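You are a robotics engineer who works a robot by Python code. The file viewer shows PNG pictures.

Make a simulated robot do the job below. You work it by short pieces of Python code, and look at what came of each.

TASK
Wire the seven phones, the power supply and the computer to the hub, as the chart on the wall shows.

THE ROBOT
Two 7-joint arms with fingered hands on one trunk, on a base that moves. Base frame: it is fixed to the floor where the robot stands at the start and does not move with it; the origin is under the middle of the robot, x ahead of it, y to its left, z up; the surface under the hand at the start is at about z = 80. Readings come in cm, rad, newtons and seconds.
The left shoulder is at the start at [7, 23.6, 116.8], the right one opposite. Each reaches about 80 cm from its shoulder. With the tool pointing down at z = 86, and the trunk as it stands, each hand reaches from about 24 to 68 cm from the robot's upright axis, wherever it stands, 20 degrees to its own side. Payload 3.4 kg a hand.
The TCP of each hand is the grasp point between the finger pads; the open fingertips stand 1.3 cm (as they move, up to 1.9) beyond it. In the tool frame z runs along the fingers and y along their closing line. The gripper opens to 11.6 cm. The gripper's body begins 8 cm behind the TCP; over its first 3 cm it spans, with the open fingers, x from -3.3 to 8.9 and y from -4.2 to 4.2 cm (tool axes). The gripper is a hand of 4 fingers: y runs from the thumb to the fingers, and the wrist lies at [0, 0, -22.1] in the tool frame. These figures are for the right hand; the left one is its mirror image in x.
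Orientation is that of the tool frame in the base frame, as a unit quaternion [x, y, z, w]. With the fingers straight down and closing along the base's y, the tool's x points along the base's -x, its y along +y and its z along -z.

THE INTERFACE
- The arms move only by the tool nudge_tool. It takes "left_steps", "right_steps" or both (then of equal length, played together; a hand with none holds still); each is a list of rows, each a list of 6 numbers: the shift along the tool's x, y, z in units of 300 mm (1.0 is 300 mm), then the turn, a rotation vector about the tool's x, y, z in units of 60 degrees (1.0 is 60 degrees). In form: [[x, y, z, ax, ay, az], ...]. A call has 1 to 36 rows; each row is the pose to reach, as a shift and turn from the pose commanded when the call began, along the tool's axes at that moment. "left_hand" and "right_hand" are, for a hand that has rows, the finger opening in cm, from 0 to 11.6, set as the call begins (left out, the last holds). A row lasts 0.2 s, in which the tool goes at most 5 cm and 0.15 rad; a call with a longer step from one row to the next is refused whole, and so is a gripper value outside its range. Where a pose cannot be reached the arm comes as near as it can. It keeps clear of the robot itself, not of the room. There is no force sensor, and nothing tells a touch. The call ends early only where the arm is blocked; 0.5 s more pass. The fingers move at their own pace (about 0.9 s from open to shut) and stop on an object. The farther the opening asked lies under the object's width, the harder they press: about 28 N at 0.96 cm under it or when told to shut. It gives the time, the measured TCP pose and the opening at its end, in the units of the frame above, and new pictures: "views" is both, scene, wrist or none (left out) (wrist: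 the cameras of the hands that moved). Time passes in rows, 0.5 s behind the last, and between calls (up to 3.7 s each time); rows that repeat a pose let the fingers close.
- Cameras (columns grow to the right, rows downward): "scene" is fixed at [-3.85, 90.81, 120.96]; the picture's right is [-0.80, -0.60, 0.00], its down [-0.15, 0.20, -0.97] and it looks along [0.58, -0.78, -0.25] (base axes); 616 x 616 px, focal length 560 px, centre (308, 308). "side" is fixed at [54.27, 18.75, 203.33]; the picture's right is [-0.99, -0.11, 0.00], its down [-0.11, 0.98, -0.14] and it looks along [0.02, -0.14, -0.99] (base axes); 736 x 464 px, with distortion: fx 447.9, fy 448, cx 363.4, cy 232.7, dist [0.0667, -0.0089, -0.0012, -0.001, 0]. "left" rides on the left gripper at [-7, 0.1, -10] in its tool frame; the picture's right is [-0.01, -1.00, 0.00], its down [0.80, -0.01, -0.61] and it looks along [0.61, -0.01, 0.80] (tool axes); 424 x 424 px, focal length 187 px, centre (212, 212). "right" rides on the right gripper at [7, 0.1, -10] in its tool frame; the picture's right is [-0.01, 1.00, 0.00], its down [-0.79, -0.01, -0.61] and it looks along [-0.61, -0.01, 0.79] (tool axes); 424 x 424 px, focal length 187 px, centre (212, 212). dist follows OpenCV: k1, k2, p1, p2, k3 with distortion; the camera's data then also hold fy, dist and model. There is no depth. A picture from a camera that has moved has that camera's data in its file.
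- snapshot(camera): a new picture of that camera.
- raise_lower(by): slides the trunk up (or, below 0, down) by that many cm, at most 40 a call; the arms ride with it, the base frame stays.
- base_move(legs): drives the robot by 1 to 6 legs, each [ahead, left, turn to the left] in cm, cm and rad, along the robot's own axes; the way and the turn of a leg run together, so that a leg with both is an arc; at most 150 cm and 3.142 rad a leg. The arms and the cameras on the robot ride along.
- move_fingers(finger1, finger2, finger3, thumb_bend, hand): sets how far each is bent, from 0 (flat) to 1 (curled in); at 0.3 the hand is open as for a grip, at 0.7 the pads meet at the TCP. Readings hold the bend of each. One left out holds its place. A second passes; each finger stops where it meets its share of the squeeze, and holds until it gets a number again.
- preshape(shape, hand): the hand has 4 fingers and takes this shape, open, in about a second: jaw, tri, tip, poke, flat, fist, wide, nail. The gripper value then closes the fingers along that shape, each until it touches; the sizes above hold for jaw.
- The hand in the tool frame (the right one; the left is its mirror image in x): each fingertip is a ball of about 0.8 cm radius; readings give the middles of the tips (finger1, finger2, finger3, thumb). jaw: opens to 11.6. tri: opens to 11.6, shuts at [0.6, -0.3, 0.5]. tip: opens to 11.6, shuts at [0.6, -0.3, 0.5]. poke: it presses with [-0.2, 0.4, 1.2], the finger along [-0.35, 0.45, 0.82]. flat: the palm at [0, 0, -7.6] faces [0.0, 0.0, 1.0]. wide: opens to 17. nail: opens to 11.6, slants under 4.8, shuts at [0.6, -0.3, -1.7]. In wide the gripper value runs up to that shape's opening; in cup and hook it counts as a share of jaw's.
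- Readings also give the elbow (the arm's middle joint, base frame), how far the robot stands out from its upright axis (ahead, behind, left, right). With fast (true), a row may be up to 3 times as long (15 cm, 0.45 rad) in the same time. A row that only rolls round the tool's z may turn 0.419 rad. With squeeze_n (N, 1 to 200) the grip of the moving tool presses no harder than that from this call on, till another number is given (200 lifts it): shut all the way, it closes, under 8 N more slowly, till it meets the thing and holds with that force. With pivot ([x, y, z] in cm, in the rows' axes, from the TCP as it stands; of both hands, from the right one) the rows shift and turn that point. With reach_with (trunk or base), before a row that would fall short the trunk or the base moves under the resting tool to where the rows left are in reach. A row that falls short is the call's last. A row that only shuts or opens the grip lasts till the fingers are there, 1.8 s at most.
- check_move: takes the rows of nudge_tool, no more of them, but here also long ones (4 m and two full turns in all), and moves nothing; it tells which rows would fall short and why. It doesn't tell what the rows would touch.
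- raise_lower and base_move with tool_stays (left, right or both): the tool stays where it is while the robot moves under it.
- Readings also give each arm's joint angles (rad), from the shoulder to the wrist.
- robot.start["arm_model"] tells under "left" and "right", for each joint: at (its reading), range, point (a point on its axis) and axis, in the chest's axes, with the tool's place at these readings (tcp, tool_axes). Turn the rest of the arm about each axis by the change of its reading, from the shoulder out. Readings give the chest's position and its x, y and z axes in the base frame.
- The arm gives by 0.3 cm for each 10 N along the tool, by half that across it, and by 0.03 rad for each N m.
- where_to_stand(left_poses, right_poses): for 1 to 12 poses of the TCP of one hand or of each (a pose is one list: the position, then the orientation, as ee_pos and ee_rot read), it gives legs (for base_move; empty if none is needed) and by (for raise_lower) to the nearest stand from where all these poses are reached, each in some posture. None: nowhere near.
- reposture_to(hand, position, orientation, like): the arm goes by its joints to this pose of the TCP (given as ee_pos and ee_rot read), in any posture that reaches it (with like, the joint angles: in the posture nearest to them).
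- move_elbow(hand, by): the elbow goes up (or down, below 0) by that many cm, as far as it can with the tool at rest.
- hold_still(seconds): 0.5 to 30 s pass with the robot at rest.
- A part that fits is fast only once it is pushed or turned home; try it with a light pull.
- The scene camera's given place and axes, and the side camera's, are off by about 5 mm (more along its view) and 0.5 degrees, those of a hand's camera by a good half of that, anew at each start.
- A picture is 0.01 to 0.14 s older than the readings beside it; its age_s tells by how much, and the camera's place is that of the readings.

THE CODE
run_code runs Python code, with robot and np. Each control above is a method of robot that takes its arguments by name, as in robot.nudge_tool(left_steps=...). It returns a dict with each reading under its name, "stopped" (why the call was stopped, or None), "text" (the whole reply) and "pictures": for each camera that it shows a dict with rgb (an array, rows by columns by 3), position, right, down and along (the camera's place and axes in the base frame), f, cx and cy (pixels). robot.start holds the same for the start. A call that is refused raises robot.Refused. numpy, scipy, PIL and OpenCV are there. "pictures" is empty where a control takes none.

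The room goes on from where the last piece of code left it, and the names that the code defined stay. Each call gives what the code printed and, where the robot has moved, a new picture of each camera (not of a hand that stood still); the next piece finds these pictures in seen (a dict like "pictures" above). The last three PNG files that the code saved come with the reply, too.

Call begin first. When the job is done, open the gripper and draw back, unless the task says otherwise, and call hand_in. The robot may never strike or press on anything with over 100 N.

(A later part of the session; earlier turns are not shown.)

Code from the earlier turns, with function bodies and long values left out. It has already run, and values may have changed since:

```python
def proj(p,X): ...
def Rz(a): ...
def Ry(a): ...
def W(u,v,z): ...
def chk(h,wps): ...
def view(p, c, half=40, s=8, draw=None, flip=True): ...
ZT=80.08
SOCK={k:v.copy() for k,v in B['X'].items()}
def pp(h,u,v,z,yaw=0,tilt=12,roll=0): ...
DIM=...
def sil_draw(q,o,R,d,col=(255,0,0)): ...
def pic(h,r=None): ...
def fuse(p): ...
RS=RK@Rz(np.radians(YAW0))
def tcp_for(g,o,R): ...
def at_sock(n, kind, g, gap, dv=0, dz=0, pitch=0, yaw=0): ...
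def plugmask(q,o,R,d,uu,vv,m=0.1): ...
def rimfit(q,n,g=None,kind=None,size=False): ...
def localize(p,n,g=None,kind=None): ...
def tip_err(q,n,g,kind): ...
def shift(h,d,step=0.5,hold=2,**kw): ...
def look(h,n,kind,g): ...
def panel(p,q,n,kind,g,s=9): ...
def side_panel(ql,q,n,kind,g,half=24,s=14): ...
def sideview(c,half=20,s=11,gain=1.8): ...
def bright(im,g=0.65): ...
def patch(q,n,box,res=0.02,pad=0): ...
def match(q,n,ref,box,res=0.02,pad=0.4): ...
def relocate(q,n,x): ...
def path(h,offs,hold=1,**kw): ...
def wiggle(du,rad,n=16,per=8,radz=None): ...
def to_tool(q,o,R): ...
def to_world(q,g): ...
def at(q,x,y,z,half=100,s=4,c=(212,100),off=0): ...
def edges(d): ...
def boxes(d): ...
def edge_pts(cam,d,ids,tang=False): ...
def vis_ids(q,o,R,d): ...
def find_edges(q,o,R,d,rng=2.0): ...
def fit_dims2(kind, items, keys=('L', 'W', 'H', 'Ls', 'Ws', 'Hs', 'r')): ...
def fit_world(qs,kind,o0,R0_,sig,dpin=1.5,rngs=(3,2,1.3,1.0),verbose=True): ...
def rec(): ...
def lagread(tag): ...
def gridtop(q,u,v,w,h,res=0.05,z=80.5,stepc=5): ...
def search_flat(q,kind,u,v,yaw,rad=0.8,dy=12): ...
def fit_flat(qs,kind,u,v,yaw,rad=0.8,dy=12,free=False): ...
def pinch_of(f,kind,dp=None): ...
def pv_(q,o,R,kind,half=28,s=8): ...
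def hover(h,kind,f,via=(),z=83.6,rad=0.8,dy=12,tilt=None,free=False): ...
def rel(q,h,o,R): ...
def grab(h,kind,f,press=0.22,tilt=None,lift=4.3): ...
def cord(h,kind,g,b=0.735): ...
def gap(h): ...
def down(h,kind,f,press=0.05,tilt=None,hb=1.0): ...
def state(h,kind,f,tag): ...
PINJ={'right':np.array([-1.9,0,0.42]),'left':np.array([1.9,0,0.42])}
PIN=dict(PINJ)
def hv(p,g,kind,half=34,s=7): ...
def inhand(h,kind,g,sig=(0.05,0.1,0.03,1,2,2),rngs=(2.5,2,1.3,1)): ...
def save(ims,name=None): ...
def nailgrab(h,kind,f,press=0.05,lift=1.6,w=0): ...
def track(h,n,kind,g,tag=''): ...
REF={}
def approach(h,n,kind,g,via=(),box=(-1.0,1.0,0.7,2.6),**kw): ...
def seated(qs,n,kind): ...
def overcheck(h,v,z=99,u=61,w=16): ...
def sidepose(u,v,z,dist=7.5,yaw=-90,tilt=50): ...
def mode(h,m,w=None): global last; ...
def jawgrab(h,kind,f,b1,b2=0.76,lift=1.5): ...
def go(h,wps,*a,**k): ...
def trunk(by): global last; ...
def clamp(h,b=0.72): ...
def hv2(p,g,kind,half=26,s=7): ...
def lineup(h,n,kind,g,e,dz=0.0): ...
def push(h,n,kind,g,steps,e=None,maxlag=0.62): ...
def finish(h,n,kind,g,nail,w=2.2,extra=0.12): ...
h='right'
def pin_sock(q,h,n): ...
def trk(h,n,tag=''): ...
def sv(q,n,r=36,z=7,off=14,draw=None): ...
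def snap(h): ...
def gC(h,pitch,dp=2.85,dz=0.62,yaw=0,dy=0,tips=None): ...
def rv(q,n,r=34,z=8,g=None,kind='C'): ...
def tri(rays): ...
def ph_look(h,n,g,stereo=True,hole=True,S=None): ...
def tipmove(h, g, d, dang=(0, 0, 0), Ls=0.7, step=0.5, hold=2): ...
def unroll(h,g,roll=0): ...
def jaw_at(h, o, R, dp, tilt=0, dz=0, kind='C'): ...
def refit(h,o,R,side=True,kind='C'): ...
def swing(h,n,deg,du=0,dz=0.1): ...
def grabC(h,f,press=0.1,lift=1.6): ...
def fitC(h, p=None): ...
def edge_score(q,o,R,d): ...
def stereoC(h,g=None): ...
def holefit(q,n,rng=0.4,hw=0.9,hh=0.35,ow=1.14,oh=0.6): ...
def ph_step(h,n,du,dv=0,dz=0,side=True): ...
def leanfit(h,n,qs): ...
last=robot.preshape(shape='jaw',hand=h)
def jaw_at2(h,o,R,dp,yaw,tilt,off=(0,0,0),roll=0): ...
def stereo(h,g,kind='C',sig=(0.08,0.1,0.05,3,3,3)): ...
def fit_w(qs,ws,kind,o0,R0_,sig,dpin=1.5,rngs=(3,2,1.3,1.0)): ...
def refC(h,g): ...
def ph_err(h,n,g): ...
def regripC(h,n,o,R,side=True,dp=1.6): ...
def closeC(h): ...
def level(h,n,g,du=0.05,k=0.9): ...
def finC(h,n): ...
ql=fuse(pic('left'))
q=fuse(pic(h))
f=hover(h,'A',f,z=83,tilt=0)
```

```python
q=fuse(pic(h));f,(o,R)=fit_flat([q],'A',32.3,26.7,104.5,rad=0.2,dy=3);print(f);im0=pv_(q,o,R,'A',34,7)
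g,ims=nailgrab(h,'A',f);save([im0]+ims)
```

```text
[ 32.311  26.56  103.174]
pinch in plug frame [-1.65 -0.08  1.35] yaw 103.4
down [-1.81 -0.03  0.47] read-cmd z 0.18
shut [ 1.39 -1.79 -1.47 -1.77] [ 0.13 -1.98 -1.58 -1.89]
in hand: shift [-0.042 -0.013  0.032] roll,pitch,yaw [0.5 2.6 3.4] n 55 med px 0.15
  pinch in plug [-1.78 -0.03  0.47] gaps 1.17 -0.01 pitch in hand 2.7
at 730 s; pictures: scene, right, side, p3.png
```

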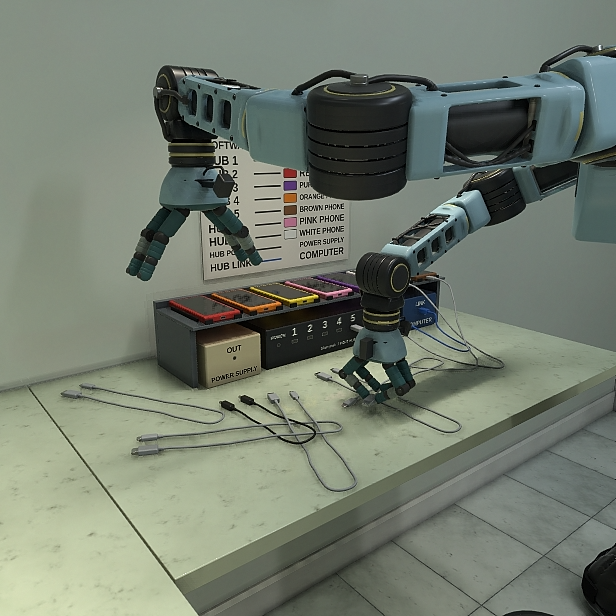

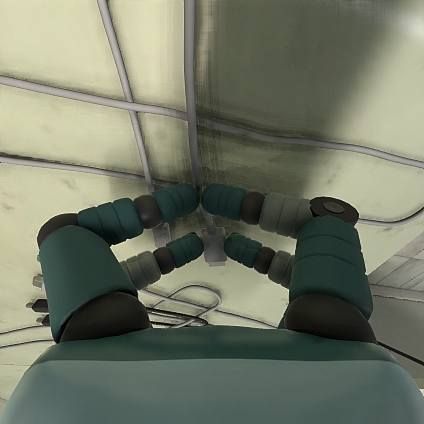

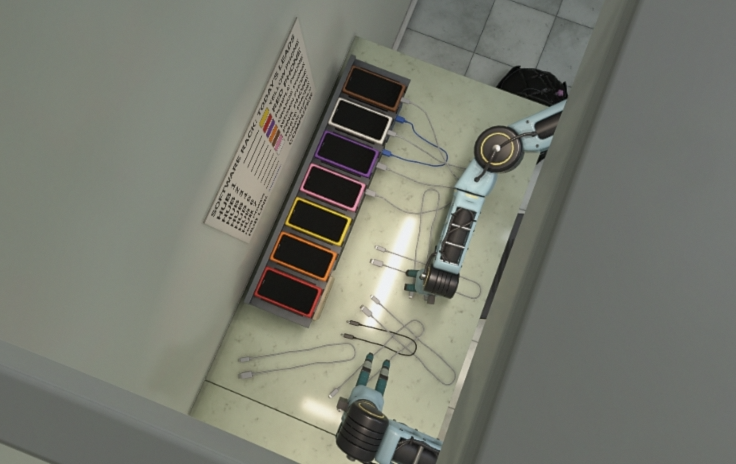

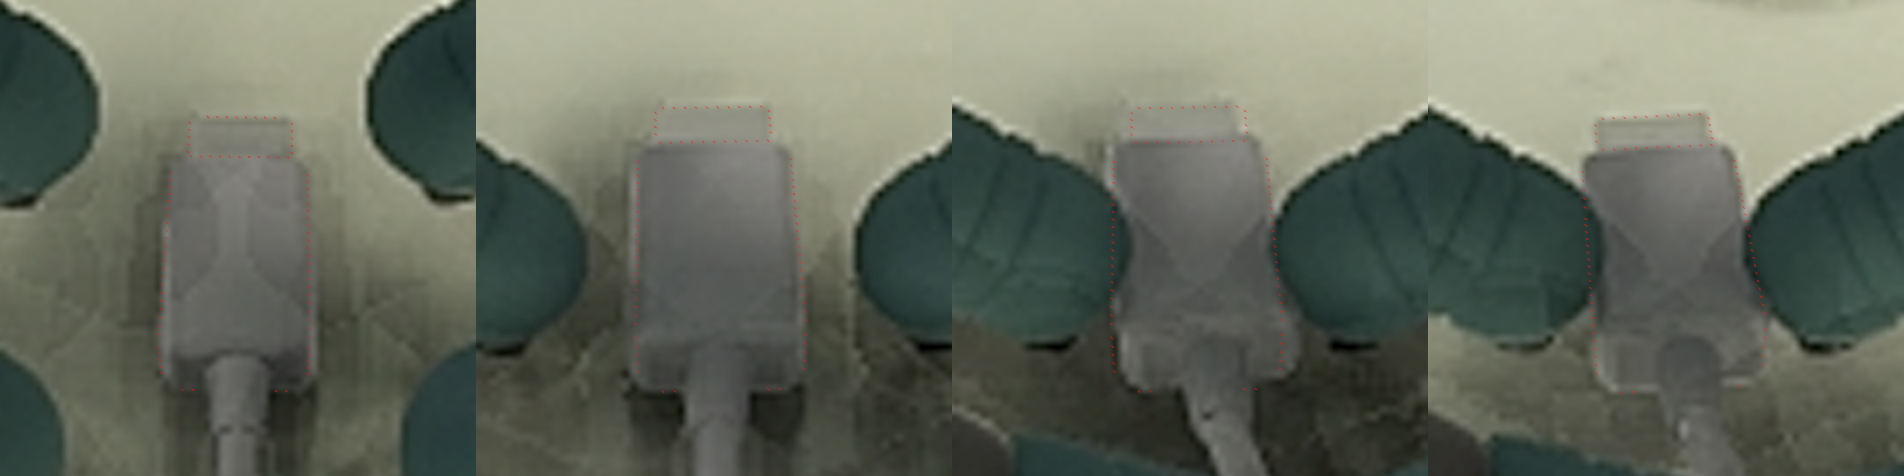

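```python
go(h,[pp(h,32,24,86,100,0),pp(h,29,16,88,75,0),pp(h,31,8,88,40,0)],step=1.2,astep=0.08)
g,im=inhand(h,'A',g);ims=[im]
go(h,[pp(h,38,3,88,10,0),pp(h,46,2.1,87,0,0)],step=1.2,astep=0.08)
g,im=inhand(h,'A',g);ims.append(im);save(ims)
```

```text
right pinch [31.145  7.945 87.82 ] err [ 0.139 -0.048 -0.18 ] deg [ 0.    0.   -0.27]
in hand: shift [-0.043 -0.041  0.029] roll,pitch,yaw [-0.1  2.5  0.3] n 53 med px 0.19
  pinch in plug [-1.77  0.03  0.46] gaps 1.2 -0.01 pitch in hand 5.2
right pinch [46.131  2.01  86.972] err [ 0.142 -0.099 -0.04 ] deg [-0.07 -0.36  0.2 ]
in hand: shift [-0.041  0.002  0.017] roll,pitch,yaw [0.2 0.5 0.1] n 54 med px 0.18
  pinch in plug [-1.73  0.03  0.45] gaps 1.2 -0.01 pitch in hand 5.6
at 739 s; pictures: scene, right, side, p4.png
```

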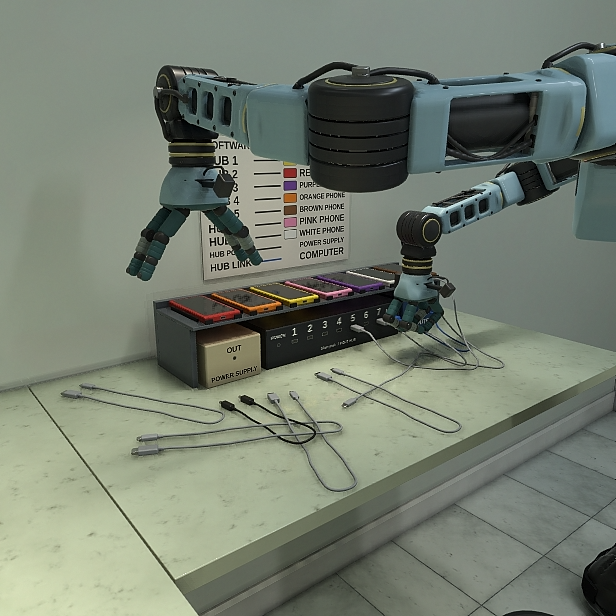

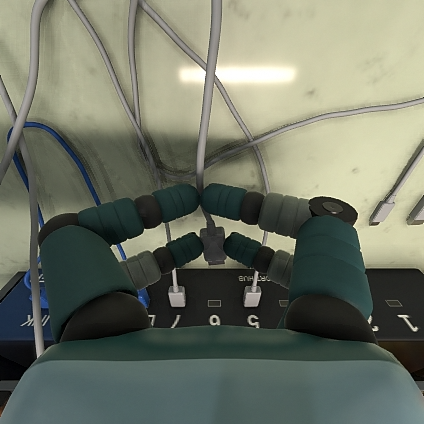

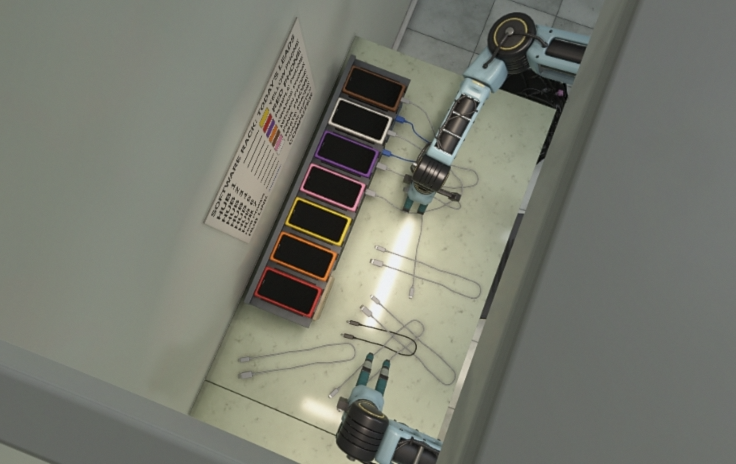

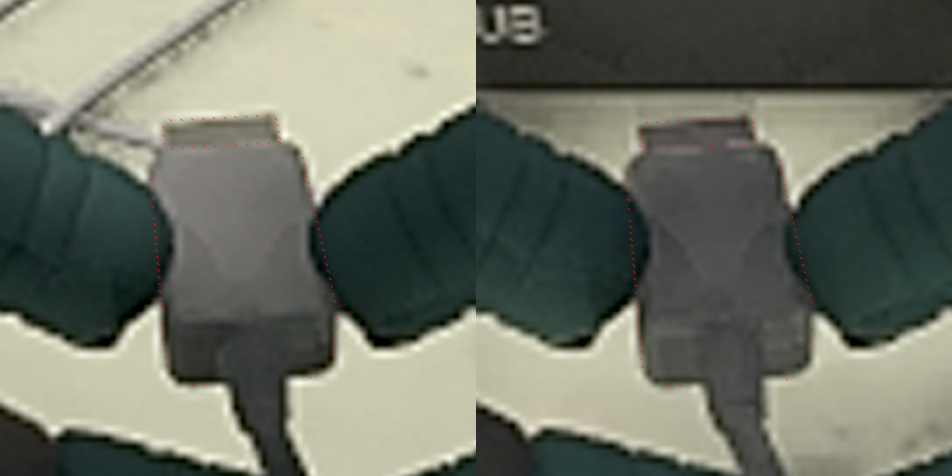

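```python
n='6'
g,e,im=approach(h,n,'A',g,via=[at_sock(n,'A',g,5,dz=1.2)]);ims=[im]
e,im=lineup(h,n,'A',g,e,0.03);ims.append(im);save(ims)
```

```text
right pinch [53.73   2.004 85.27 ] err [-0.004 -0.112  0.028] deg [ 0.06  0.03 -0.1 ]
in hand: shift [-0.032 -0.015  0.024] roll,pitch,yaw [0.  0.2 0.3] n 43 med px 0.25
  pinch in plug [-1.7   0.04  0.42] gaps 1.2 -0.14 pitch in hand 5.9
 tip vs 6: seen [-1.36 -0.06 -0.07] read [-1.32 -0.16  0.02] cmd [-1.33 -0.03  0.02] ang [0.1 0.3 0.2] r2 0.82
gap tip seen [-0.6  -0.04 -0.03] cmd [-0.57  0.03  0.12] lag [0.03 0.07 0.15] m 0.99
gap tip seen [-0.23 -0.01  0.06] cmd [-0.17  0.06  0.17] lag [0.05 0.07 0.11] m 0.98
at 744 s; pictures: scene, right, side, p5.png
```

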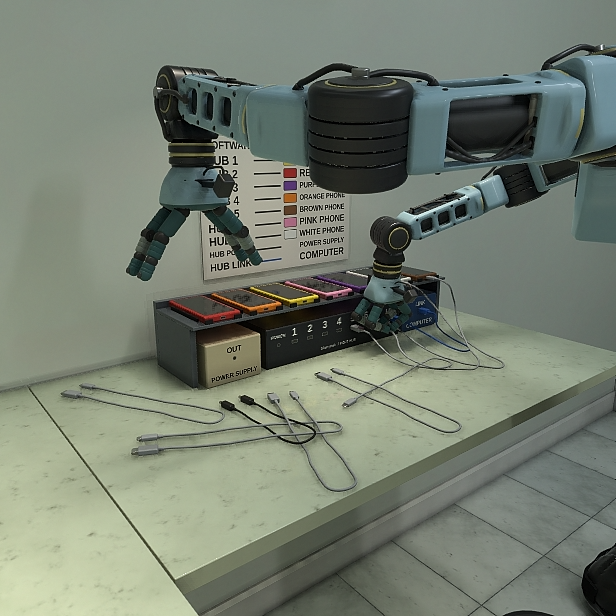

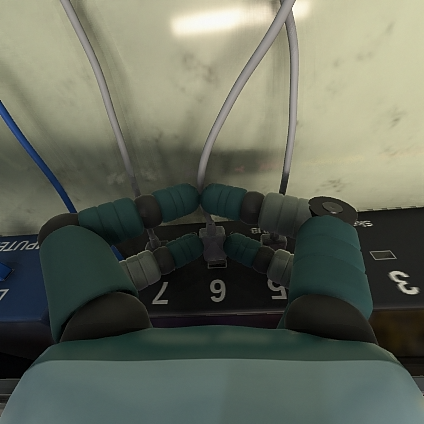

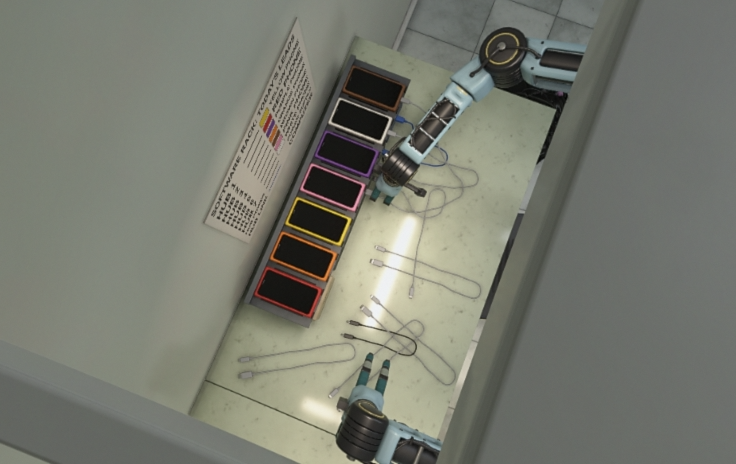

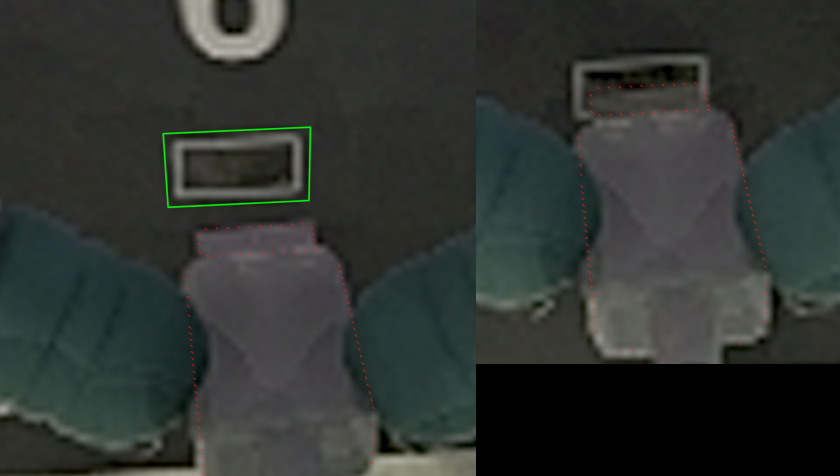

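```python
e[1]-=0.04
save(push(h,n,'A',g,(0.45,0.2,0.2),e))
```

```text
push tip seen [0.3  0.05 0.13] cmd [0.28 0.1  0.17] lag [-0.02  0.05  0.04] m 0.98
push tip seen [0.45 0.06 0.07] cmd [0.48 0.1  0.17] lag [0.03 0.03 0.1 ] m 0.98
push tip seen [0.5  0.16 0.12] cmd [0.68 0.1  0.17] lag [ 0.17 -0.06  0.05] m 0.98
at 751 s; pictures: scene, right, side, p6.png
```

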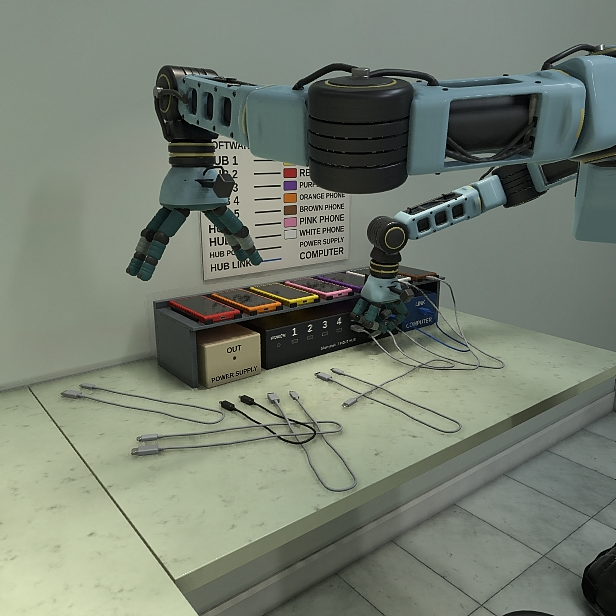

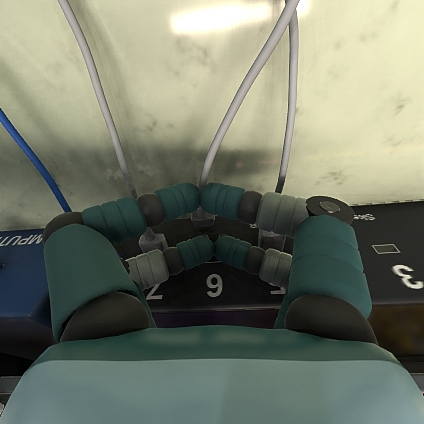

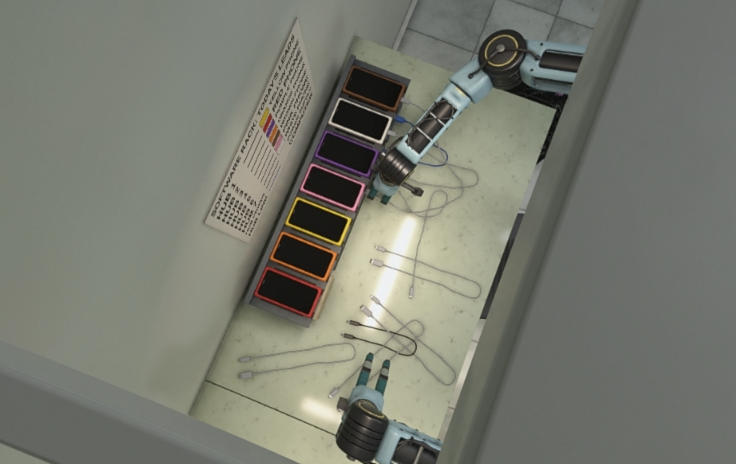

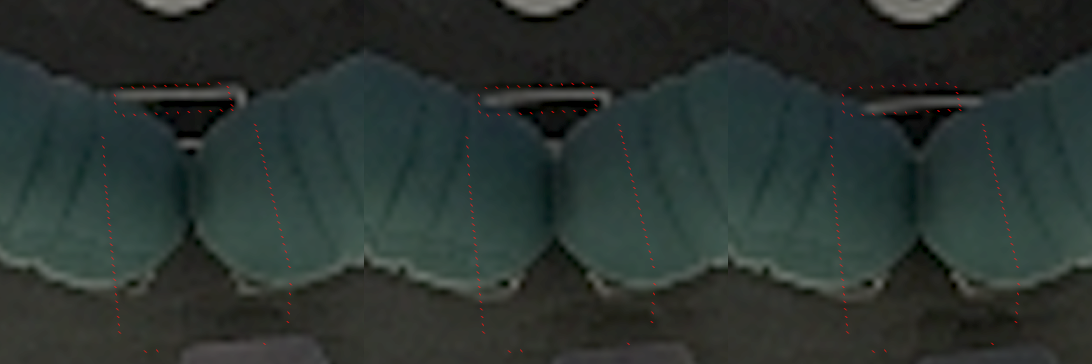

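```python
path(h,[(-0.7,0,0.2),(-1.5,0,0.6),(-2.5,0,1.2),(-3.5,0,1.8),(-4.5,0,2.6),(-5.5,0,3.4)])
go(h,[pp(h,46,6,89.5,0,5),pp(h,44,13,88,10,5)],step=1.0)
p=pic(h);q=fuse(p);print(p['tips'].round(2));save([bright(view(q,proj(q,W(44,13,86))[0],70,5),.7)])
```

```text
right pinch [44.075 13.003 88.098] err [0.082 0.014 0.089] deg [ 0.09 -0.27 -0.25]
[[ 1.89  0.01 -1.75]
 [-1.89  0.71 -1.88]
 [-1.86 -0.8  -2.08]
 [ 1.92 -1.32 -1.7 ]]
at 756 s; pictures: scene, right, side, p0.png
```

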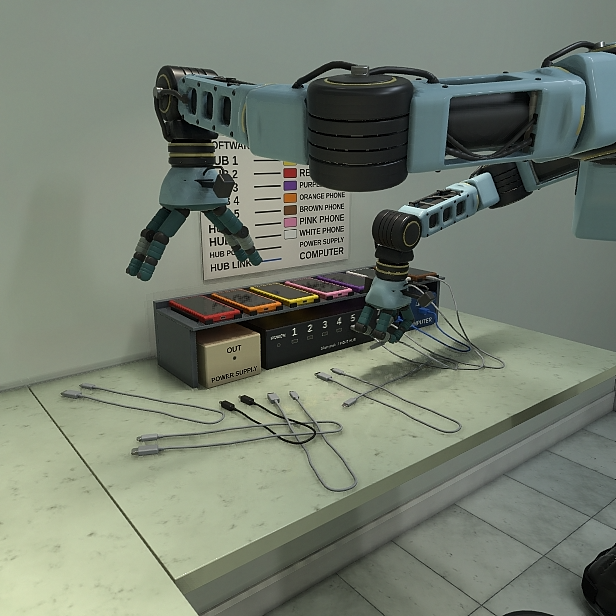

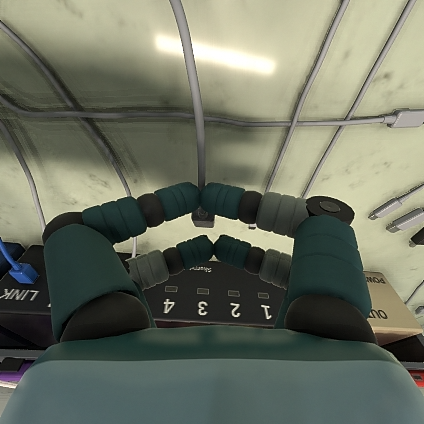

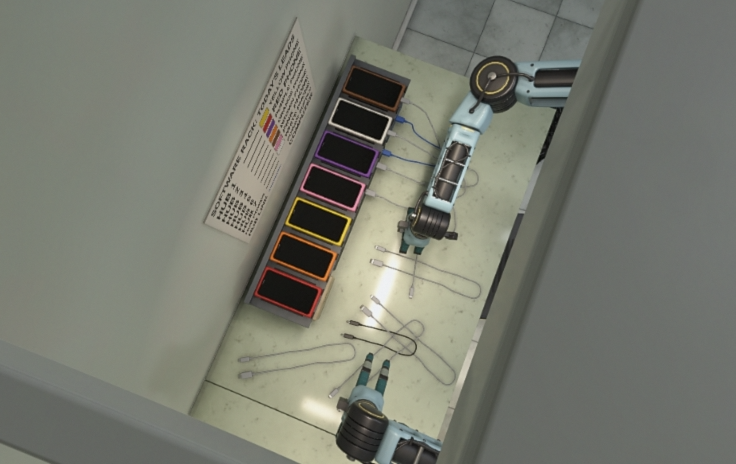

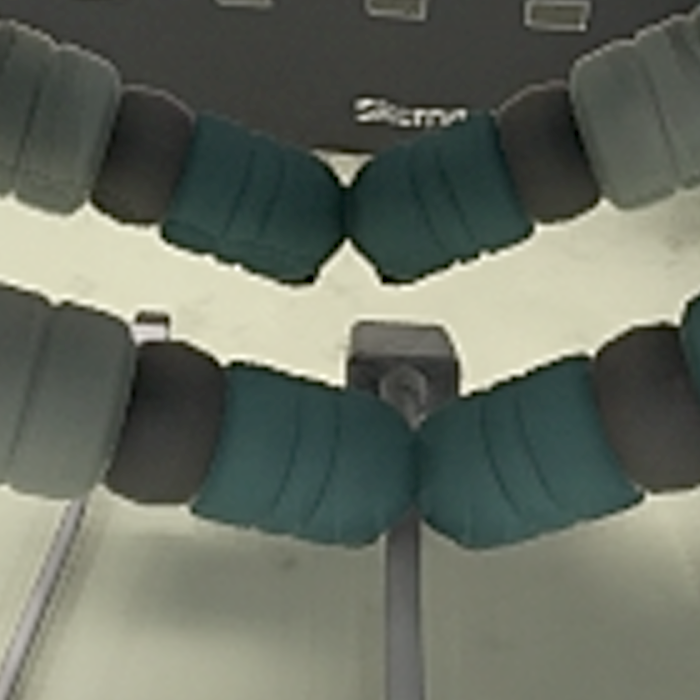

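```python
go(h,[pp(h,49,13,87,8,0),pp(h,48.8,13,85,8,0),pp(h,47.2,12.8,82.6,8,0),pp(h,46.5,12.7,81.9,8,0)],step=0.6)
shift(h,[0,0,0],w=3.0,hold=6);shift(h,[0,0,2.0],step=0.8)
q=fuse(pic(h));save([gridtop(q,46,13,14,14,0.025,ZT+0.4,2)])
```

```text
right pinch [46.44  12.736 81.851] err [-0.049  0.029 -0.06 ] deg [ 0.07 -0.34  0.26]
at 764 s; pictures: scene, right, side, p1.png
```

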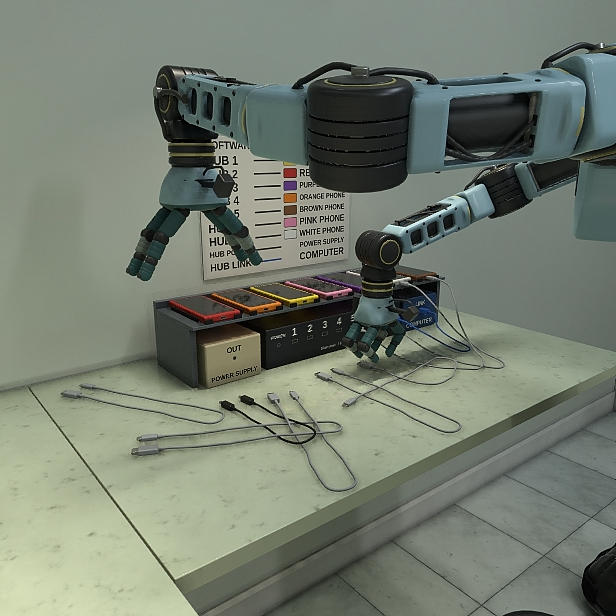

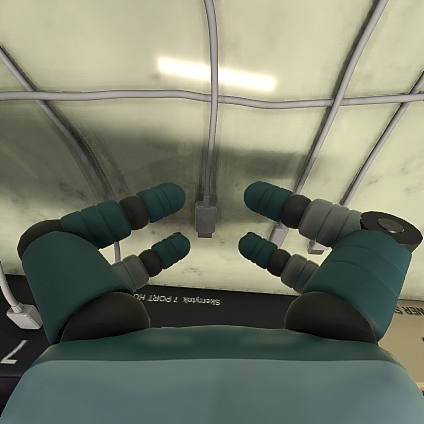

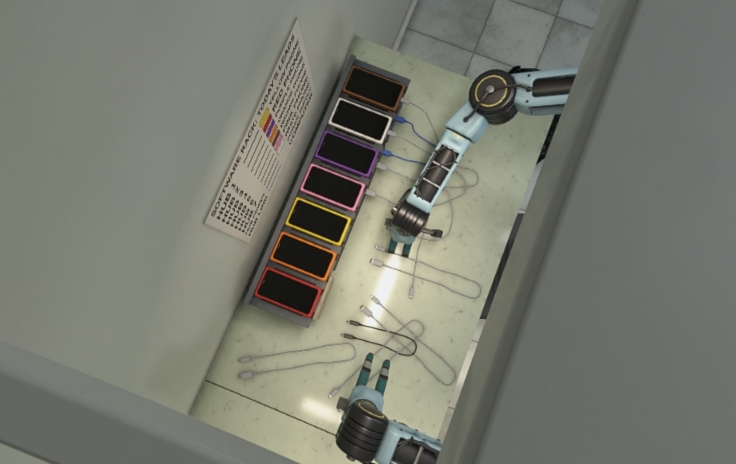

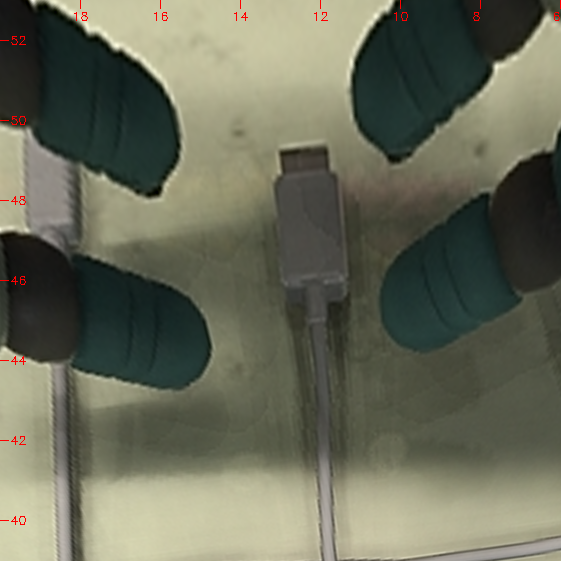

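```python
shift(h,[0,0,0],w=2.6,hold=3)
f,(o,R)=fit_flat([q],'A',48.3,12.35,4,rad=0.3,dy=4);print(f)
f=hover(h,'A',f,z=83,tilt=0,rad=0.25,dy=3)
g,ims=nailgrab(h,'A',f,press=0.12);save(ims)
```

```text
[48.309 12.343  6.054]
right pinch [46.465 12.326 82.906] err [-0.108  0.164 -0.09 ] deg [0.2  0.16 0.26]
plug [48.07 12.3   5.42] moved [-0.24 -0.05 -0.64]
pinch in plug frame [-1.96  0.04  1.34] yaw 5.4
down [-1.76 -0.11  0.3 ] read-cmd z 0.07
shut [ 1.41 -1.8  -1.36 -1.81] [ 0.89 -1.76 -0.75 -1.81]
in hand: shift [-0.111 -0.09   0.225] roll,pitch,yaw [-0.1  5.9 -0.4] n 61 med px 0.15
  pinch in plug [-1.67  0.    0.21] gaps 1.17 0.04 pitch in hand 5.6
at 771 s; pictures: scene, right, side, p2.png, p3.png
```

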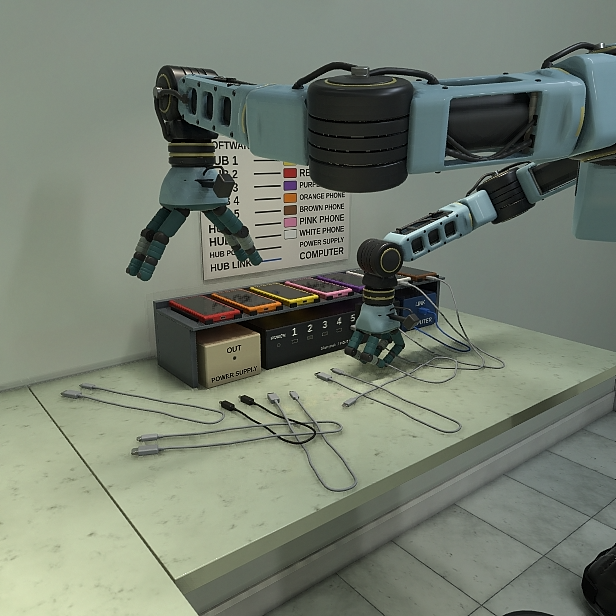

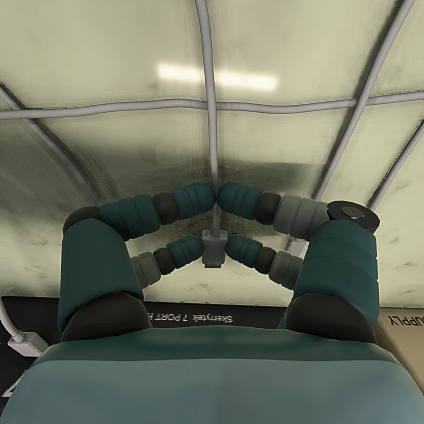

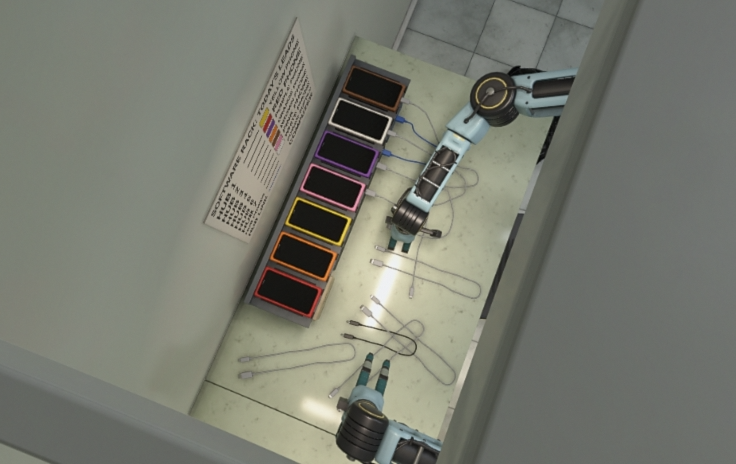

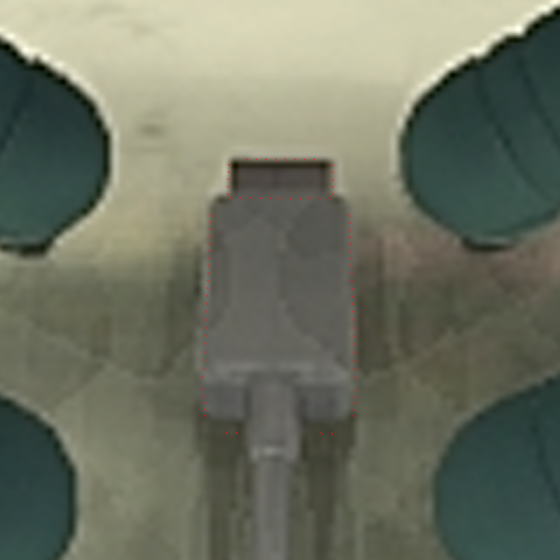

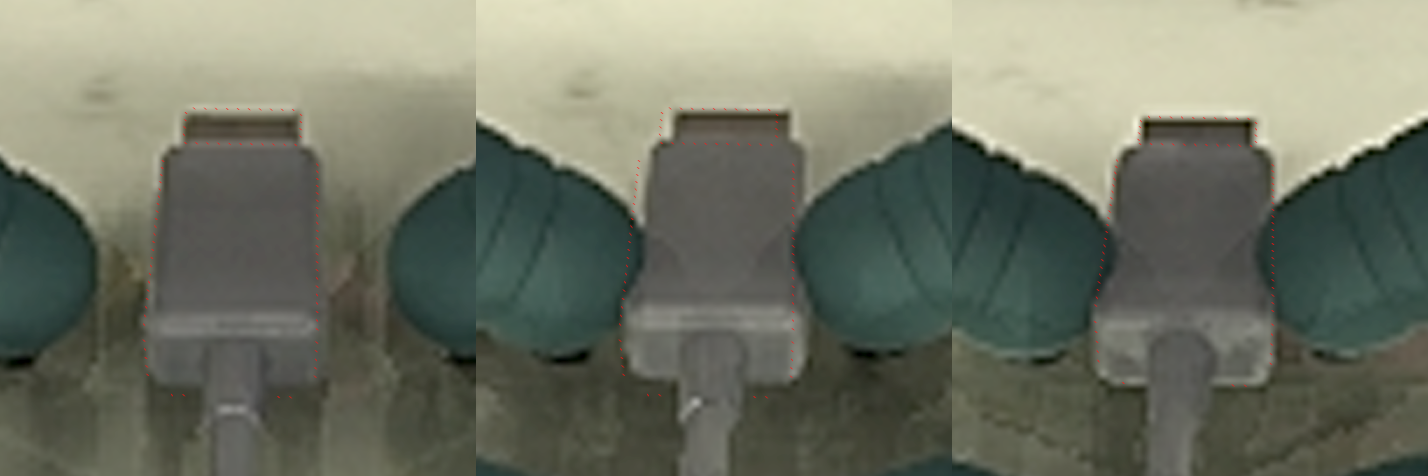

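```python
n='3'
g,e,im=approach(h,n,'A',g,via=[pp(h,47,13,85,3,3)]);ims=[im]
e,im=lineup(h,n,'A',g,e,0.0);ims.append(im)
ims+=push(h,n,'A',g,(0.3,),e);save(ims)
```

```text
right pinch [53.877 14.044 84.925] err [ 0.006 -0.002 -0.01 ] deg [ 0.04  0.04 -0.14]
in hand: shift [-0.05   0.001  0.058] roll,pitch,yaw [ 0.2  0.5 -0.3] n 56 med px 0.2
  pinch in plug [-1.62  0.    0.15] gaps 1.17 0.04 pitch in hand 6.1
 tip vs 3: seen [-1.34  0.03 -0.04] read [-1.32 -0.   -0.  ] cmd [-1.35 -0.01  0.03] ang [ 0.3  0.6 -0.3] r2 0.91
gap tip seen [-0.55 -0.01 -0.06] cmd [-0.61 -0.05  0.07] lag [-0.06 -0.04  0.13] m 0.98
gap tip seen [-0.26 -0.08 -0.05] cmd [-0.26 -0.04  0.11] lag [-0.    0.04  0.17] m 0.98
push tip seen [ 0.01  0.02 -0.04] cmd [0.04 0.02 0.11] lag [ 0.03 -0.    0.16] m 0.97
at 776 s; pictures: scene, right, side, p4.png
```

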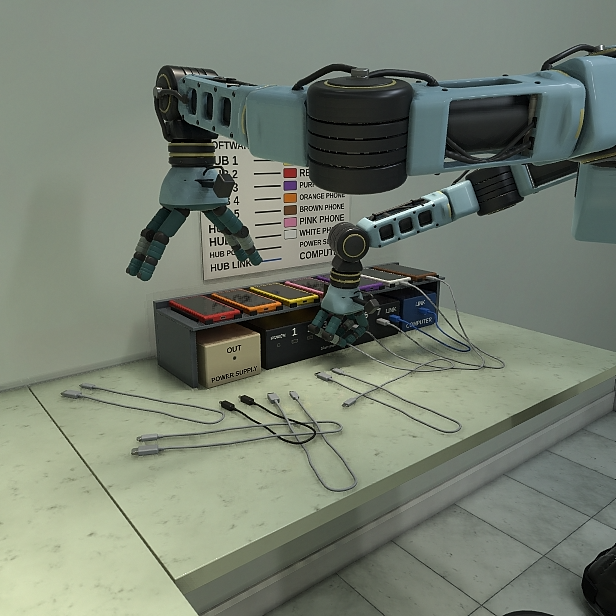

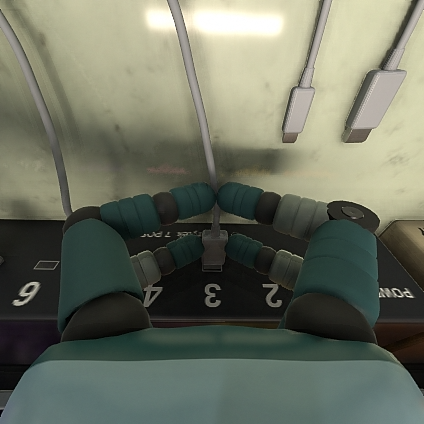

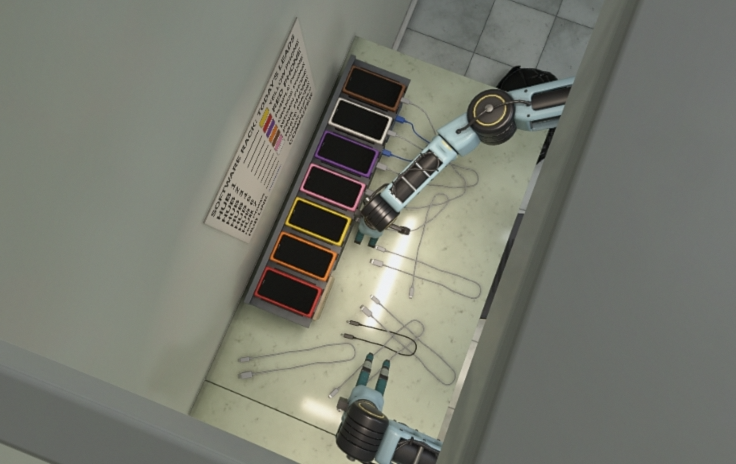

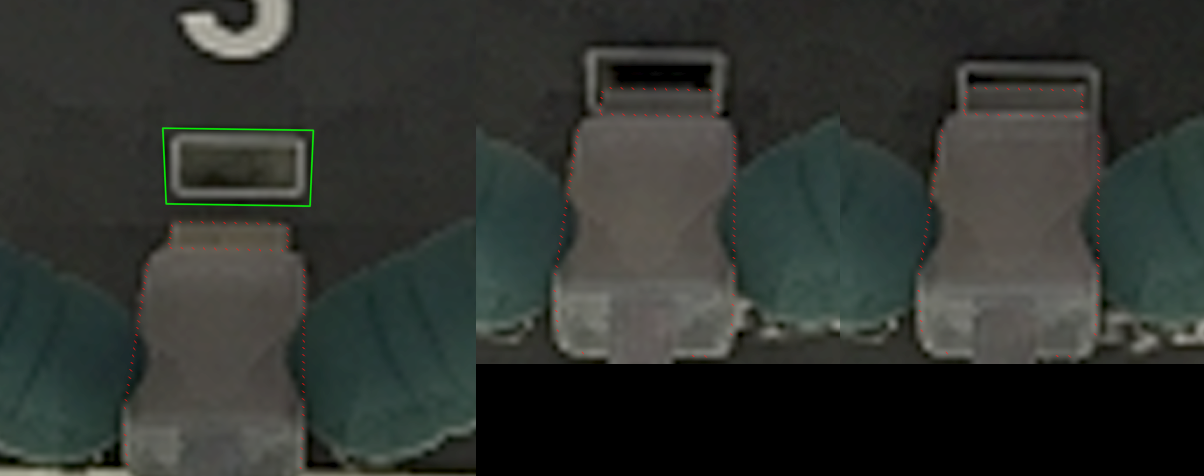

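```python
shift(h,[0,-0.02,0.06],hold=0)
save(push(h,n,'A',g,(0.17,0.17)))
```

```text
push tip seen [ 0.13  0.   -0.  ] cmd [ 0.21 -0.    0.17] lag [ 0.09 -0.    0.18] m 0.98
push tip seen [ 0.15 -0.02  0.05] cmd [ 0.38 -0.    0.17] lag [0.23 0.02 0.12] m 0.98
at 778 s; pictures: scene, side, p5.png
```

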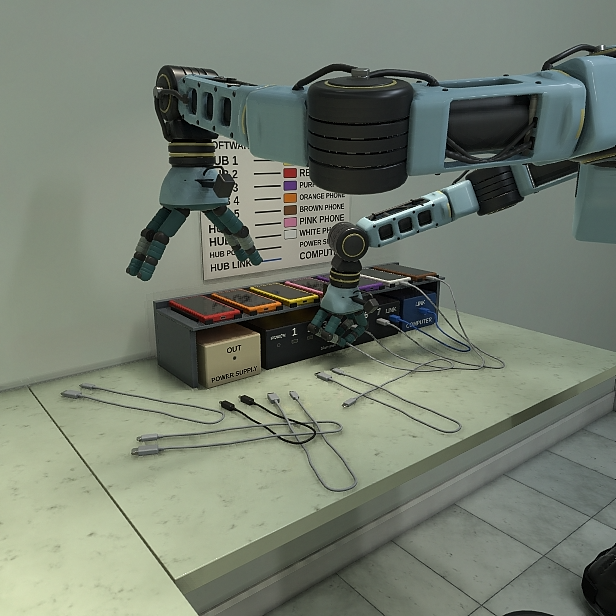

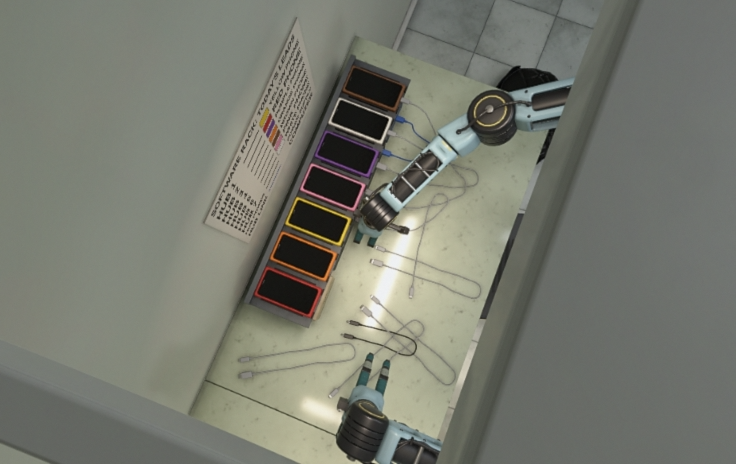

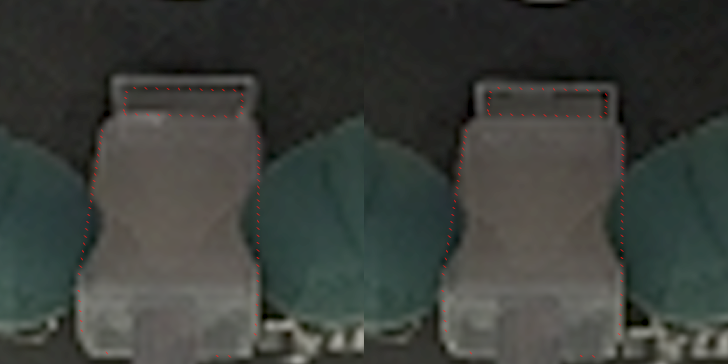

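```python
ims=push(h,n,'A',g,(0.14,))
shift(h,[-0.2,0,0],hold=0);shift(h,[0,0,0],w=2.8,hold=6)
p,qa,e=track(h,n,'A',g,'open');ims.append(hv2(p,g,'A'))
path(h,[(-0.1,0,0.8),(-0.3,0,1.7),(-0.5,0,2.6)]);p,qb,e=track(h,n,'A',g,'up')
def leanA(qs,n,kind='A',s0=0.55):
    c=W(*SOCK[n]);d=DIM[kind]
    def mk(a):
        R=RS@Rz(np.radians(a[1]))@Ry(np.radians(-a[0]));return c-R[:,0]*a[2],R
    cand=[(pi,ya,s) for pi in range(0,41,3) for ya in range(-15,16,3) for s in np.arange(0.3,d['Ls']+.05,0.1)]
    best=max(cand,key=lambda a:sum(edge_score(q_,*mk(a),d) for q_ in qs));print(best)
    o,R=fit_world(qs,kind,*mk(best),(0.1,0.04,0.02,1,3,3),dpin=-best[2],rngs=(2,1.3,1));Rr=RS.T@R
    print('front',(RS.T@(o-c)).round(2),'roll,pitch,yaw',np.degrees([np.arcsin(Rr[2,1]),np.arcsin(Rr[2,0]),np.arctan2(Rr[1,0],Rr[0,0])]).round(1))
    return o,R,[bright(view(q_,proj(q_,o-R[:,0])[0],30,7,sil_draw(q_,o,R,d)),.7) for q_ in qs]
o,R,im=leanA([qa,qb],n);save(ims+im)
```

```text
push tip seen [0.28 0.04 0.09] cmd [ 0.52 -0.    0.17] lag [ 0.24 -0.04  0.09] m 0.98
open tip seen [ 0.34 -0.03  0.14] cmd [ 0.32 -0.    0.17] lag [-0.01  0.03  0.04] m 0.98
up tip seen [-0.22 -0.09  2.73] cmd [-0.18 -0.    2.77] lag [0.04 0.09 0.04] m 0.97
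(0, 0, np.float64(0.5))
fit: shift [-0.293 -0.01   0.173] roll,pitch,yaw [0.1 2.1 1.1] n [82, 87] med px 0.24
front [-0.79 -0.02  0.19] roll,pitch,yaw [ 0.1 -2.1  1.1]
at 782 s; pictures: scene, right, side, p6.png
```

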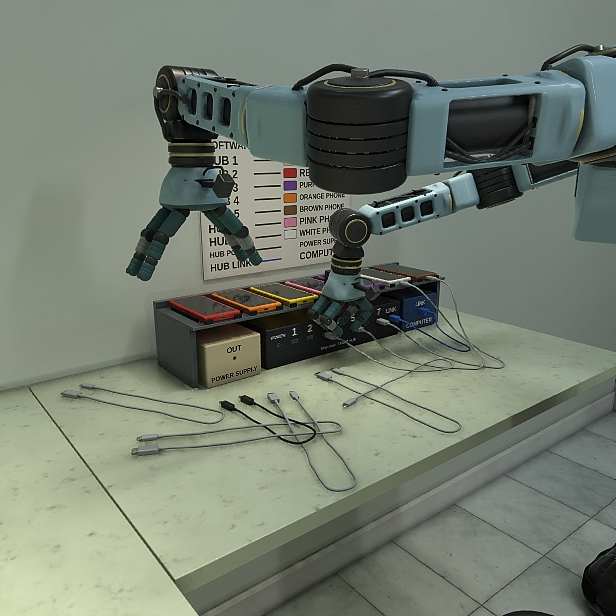

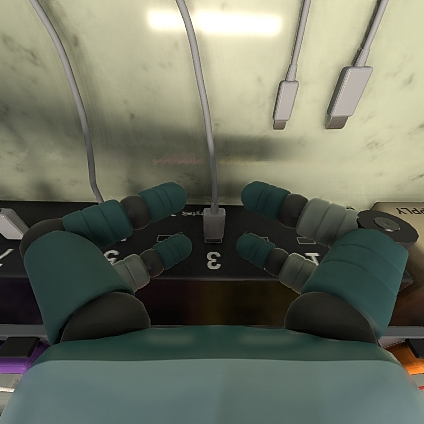

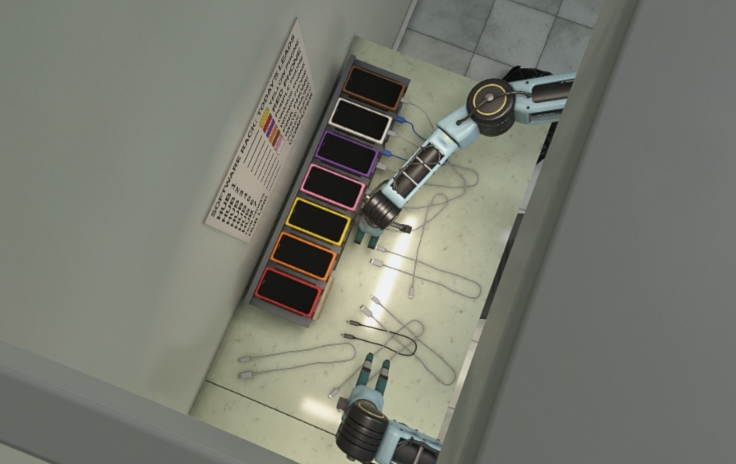

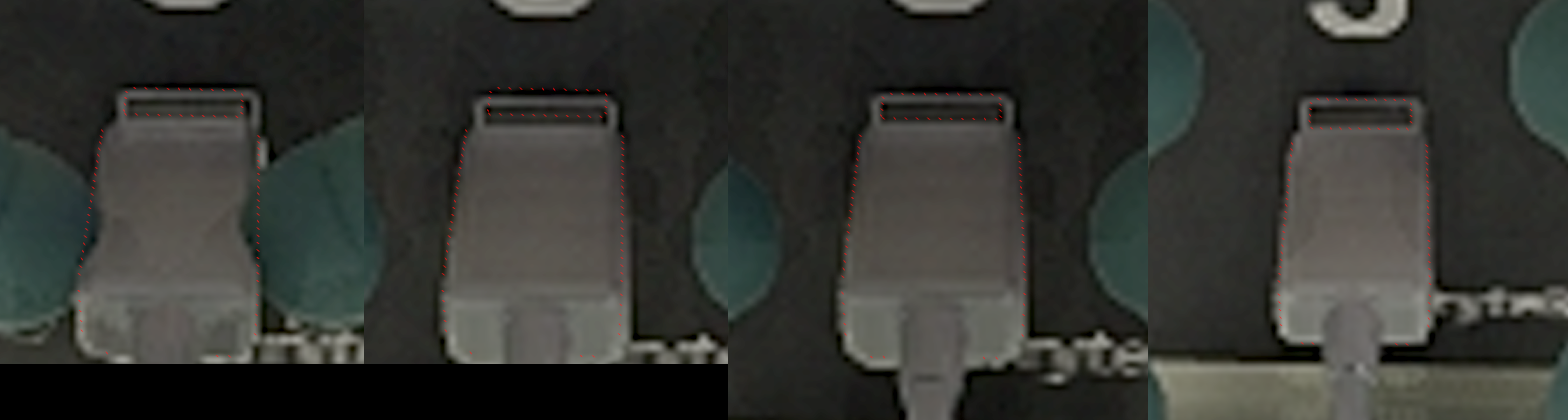

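```python
def regripA(h,n,o,R,dp=1.8,tilt=8,kind='A',w=2.6):
    Rr=RS.T@R;yaw=np.degrees(np.arctan2(Rr[1,0],Rr[0,0]))
    shift(h,[-0.5,0,2.0],step=1)
    robot.preshape(shape='jaw',hand=h);PIN[h]=PINJ[h];shift(h,[0,0,0],w=w,squeeze_n=6,hold=5)
    go(h,[jaw_at2(h,o,R,dp,yaw*0.6,tilt,(-0.3,0,2.5)),jaw_at2(h,o,R,dp,yaw*0.6,tilt,(-0.1,0,0.9))],step=0.8,astep=0.07,quiet=True)
    ims=[]
    for k in range(2):
        p=pic(h);q=fuse(p);x,sc_=match(q,n,REF[n][0],REF[n][1]);q=relocate(q,n,x)
        g=to_tool(q,o,R);t=p['tips'];e=g[1].T@((t[1]+t[2])/2-g[0]);print(' pinch in plug',e.round(2),round(sc_,2));ims.append(hv(p,g,kind))
        if k==0: shift(h,RS.T@(R@(np.array([-dp,0,-0.04])-e)),step=0.4)
    return g,e,ims
R=RS@Ry(np.radians(-1.5))@Rz(np.radians(0.5));o=W(*SOCK[n])-R[:,0]*0.56
g,e,ims=regripA(h,n,o,R);save(ims)
```

```text
pinch in plug [-1.79 -0.04  0.73] 0.98
 pinch in plug [-1.85 -0.04  0.03] 0.97
at 789 s; pictures: scene, right, side, p0.png
```

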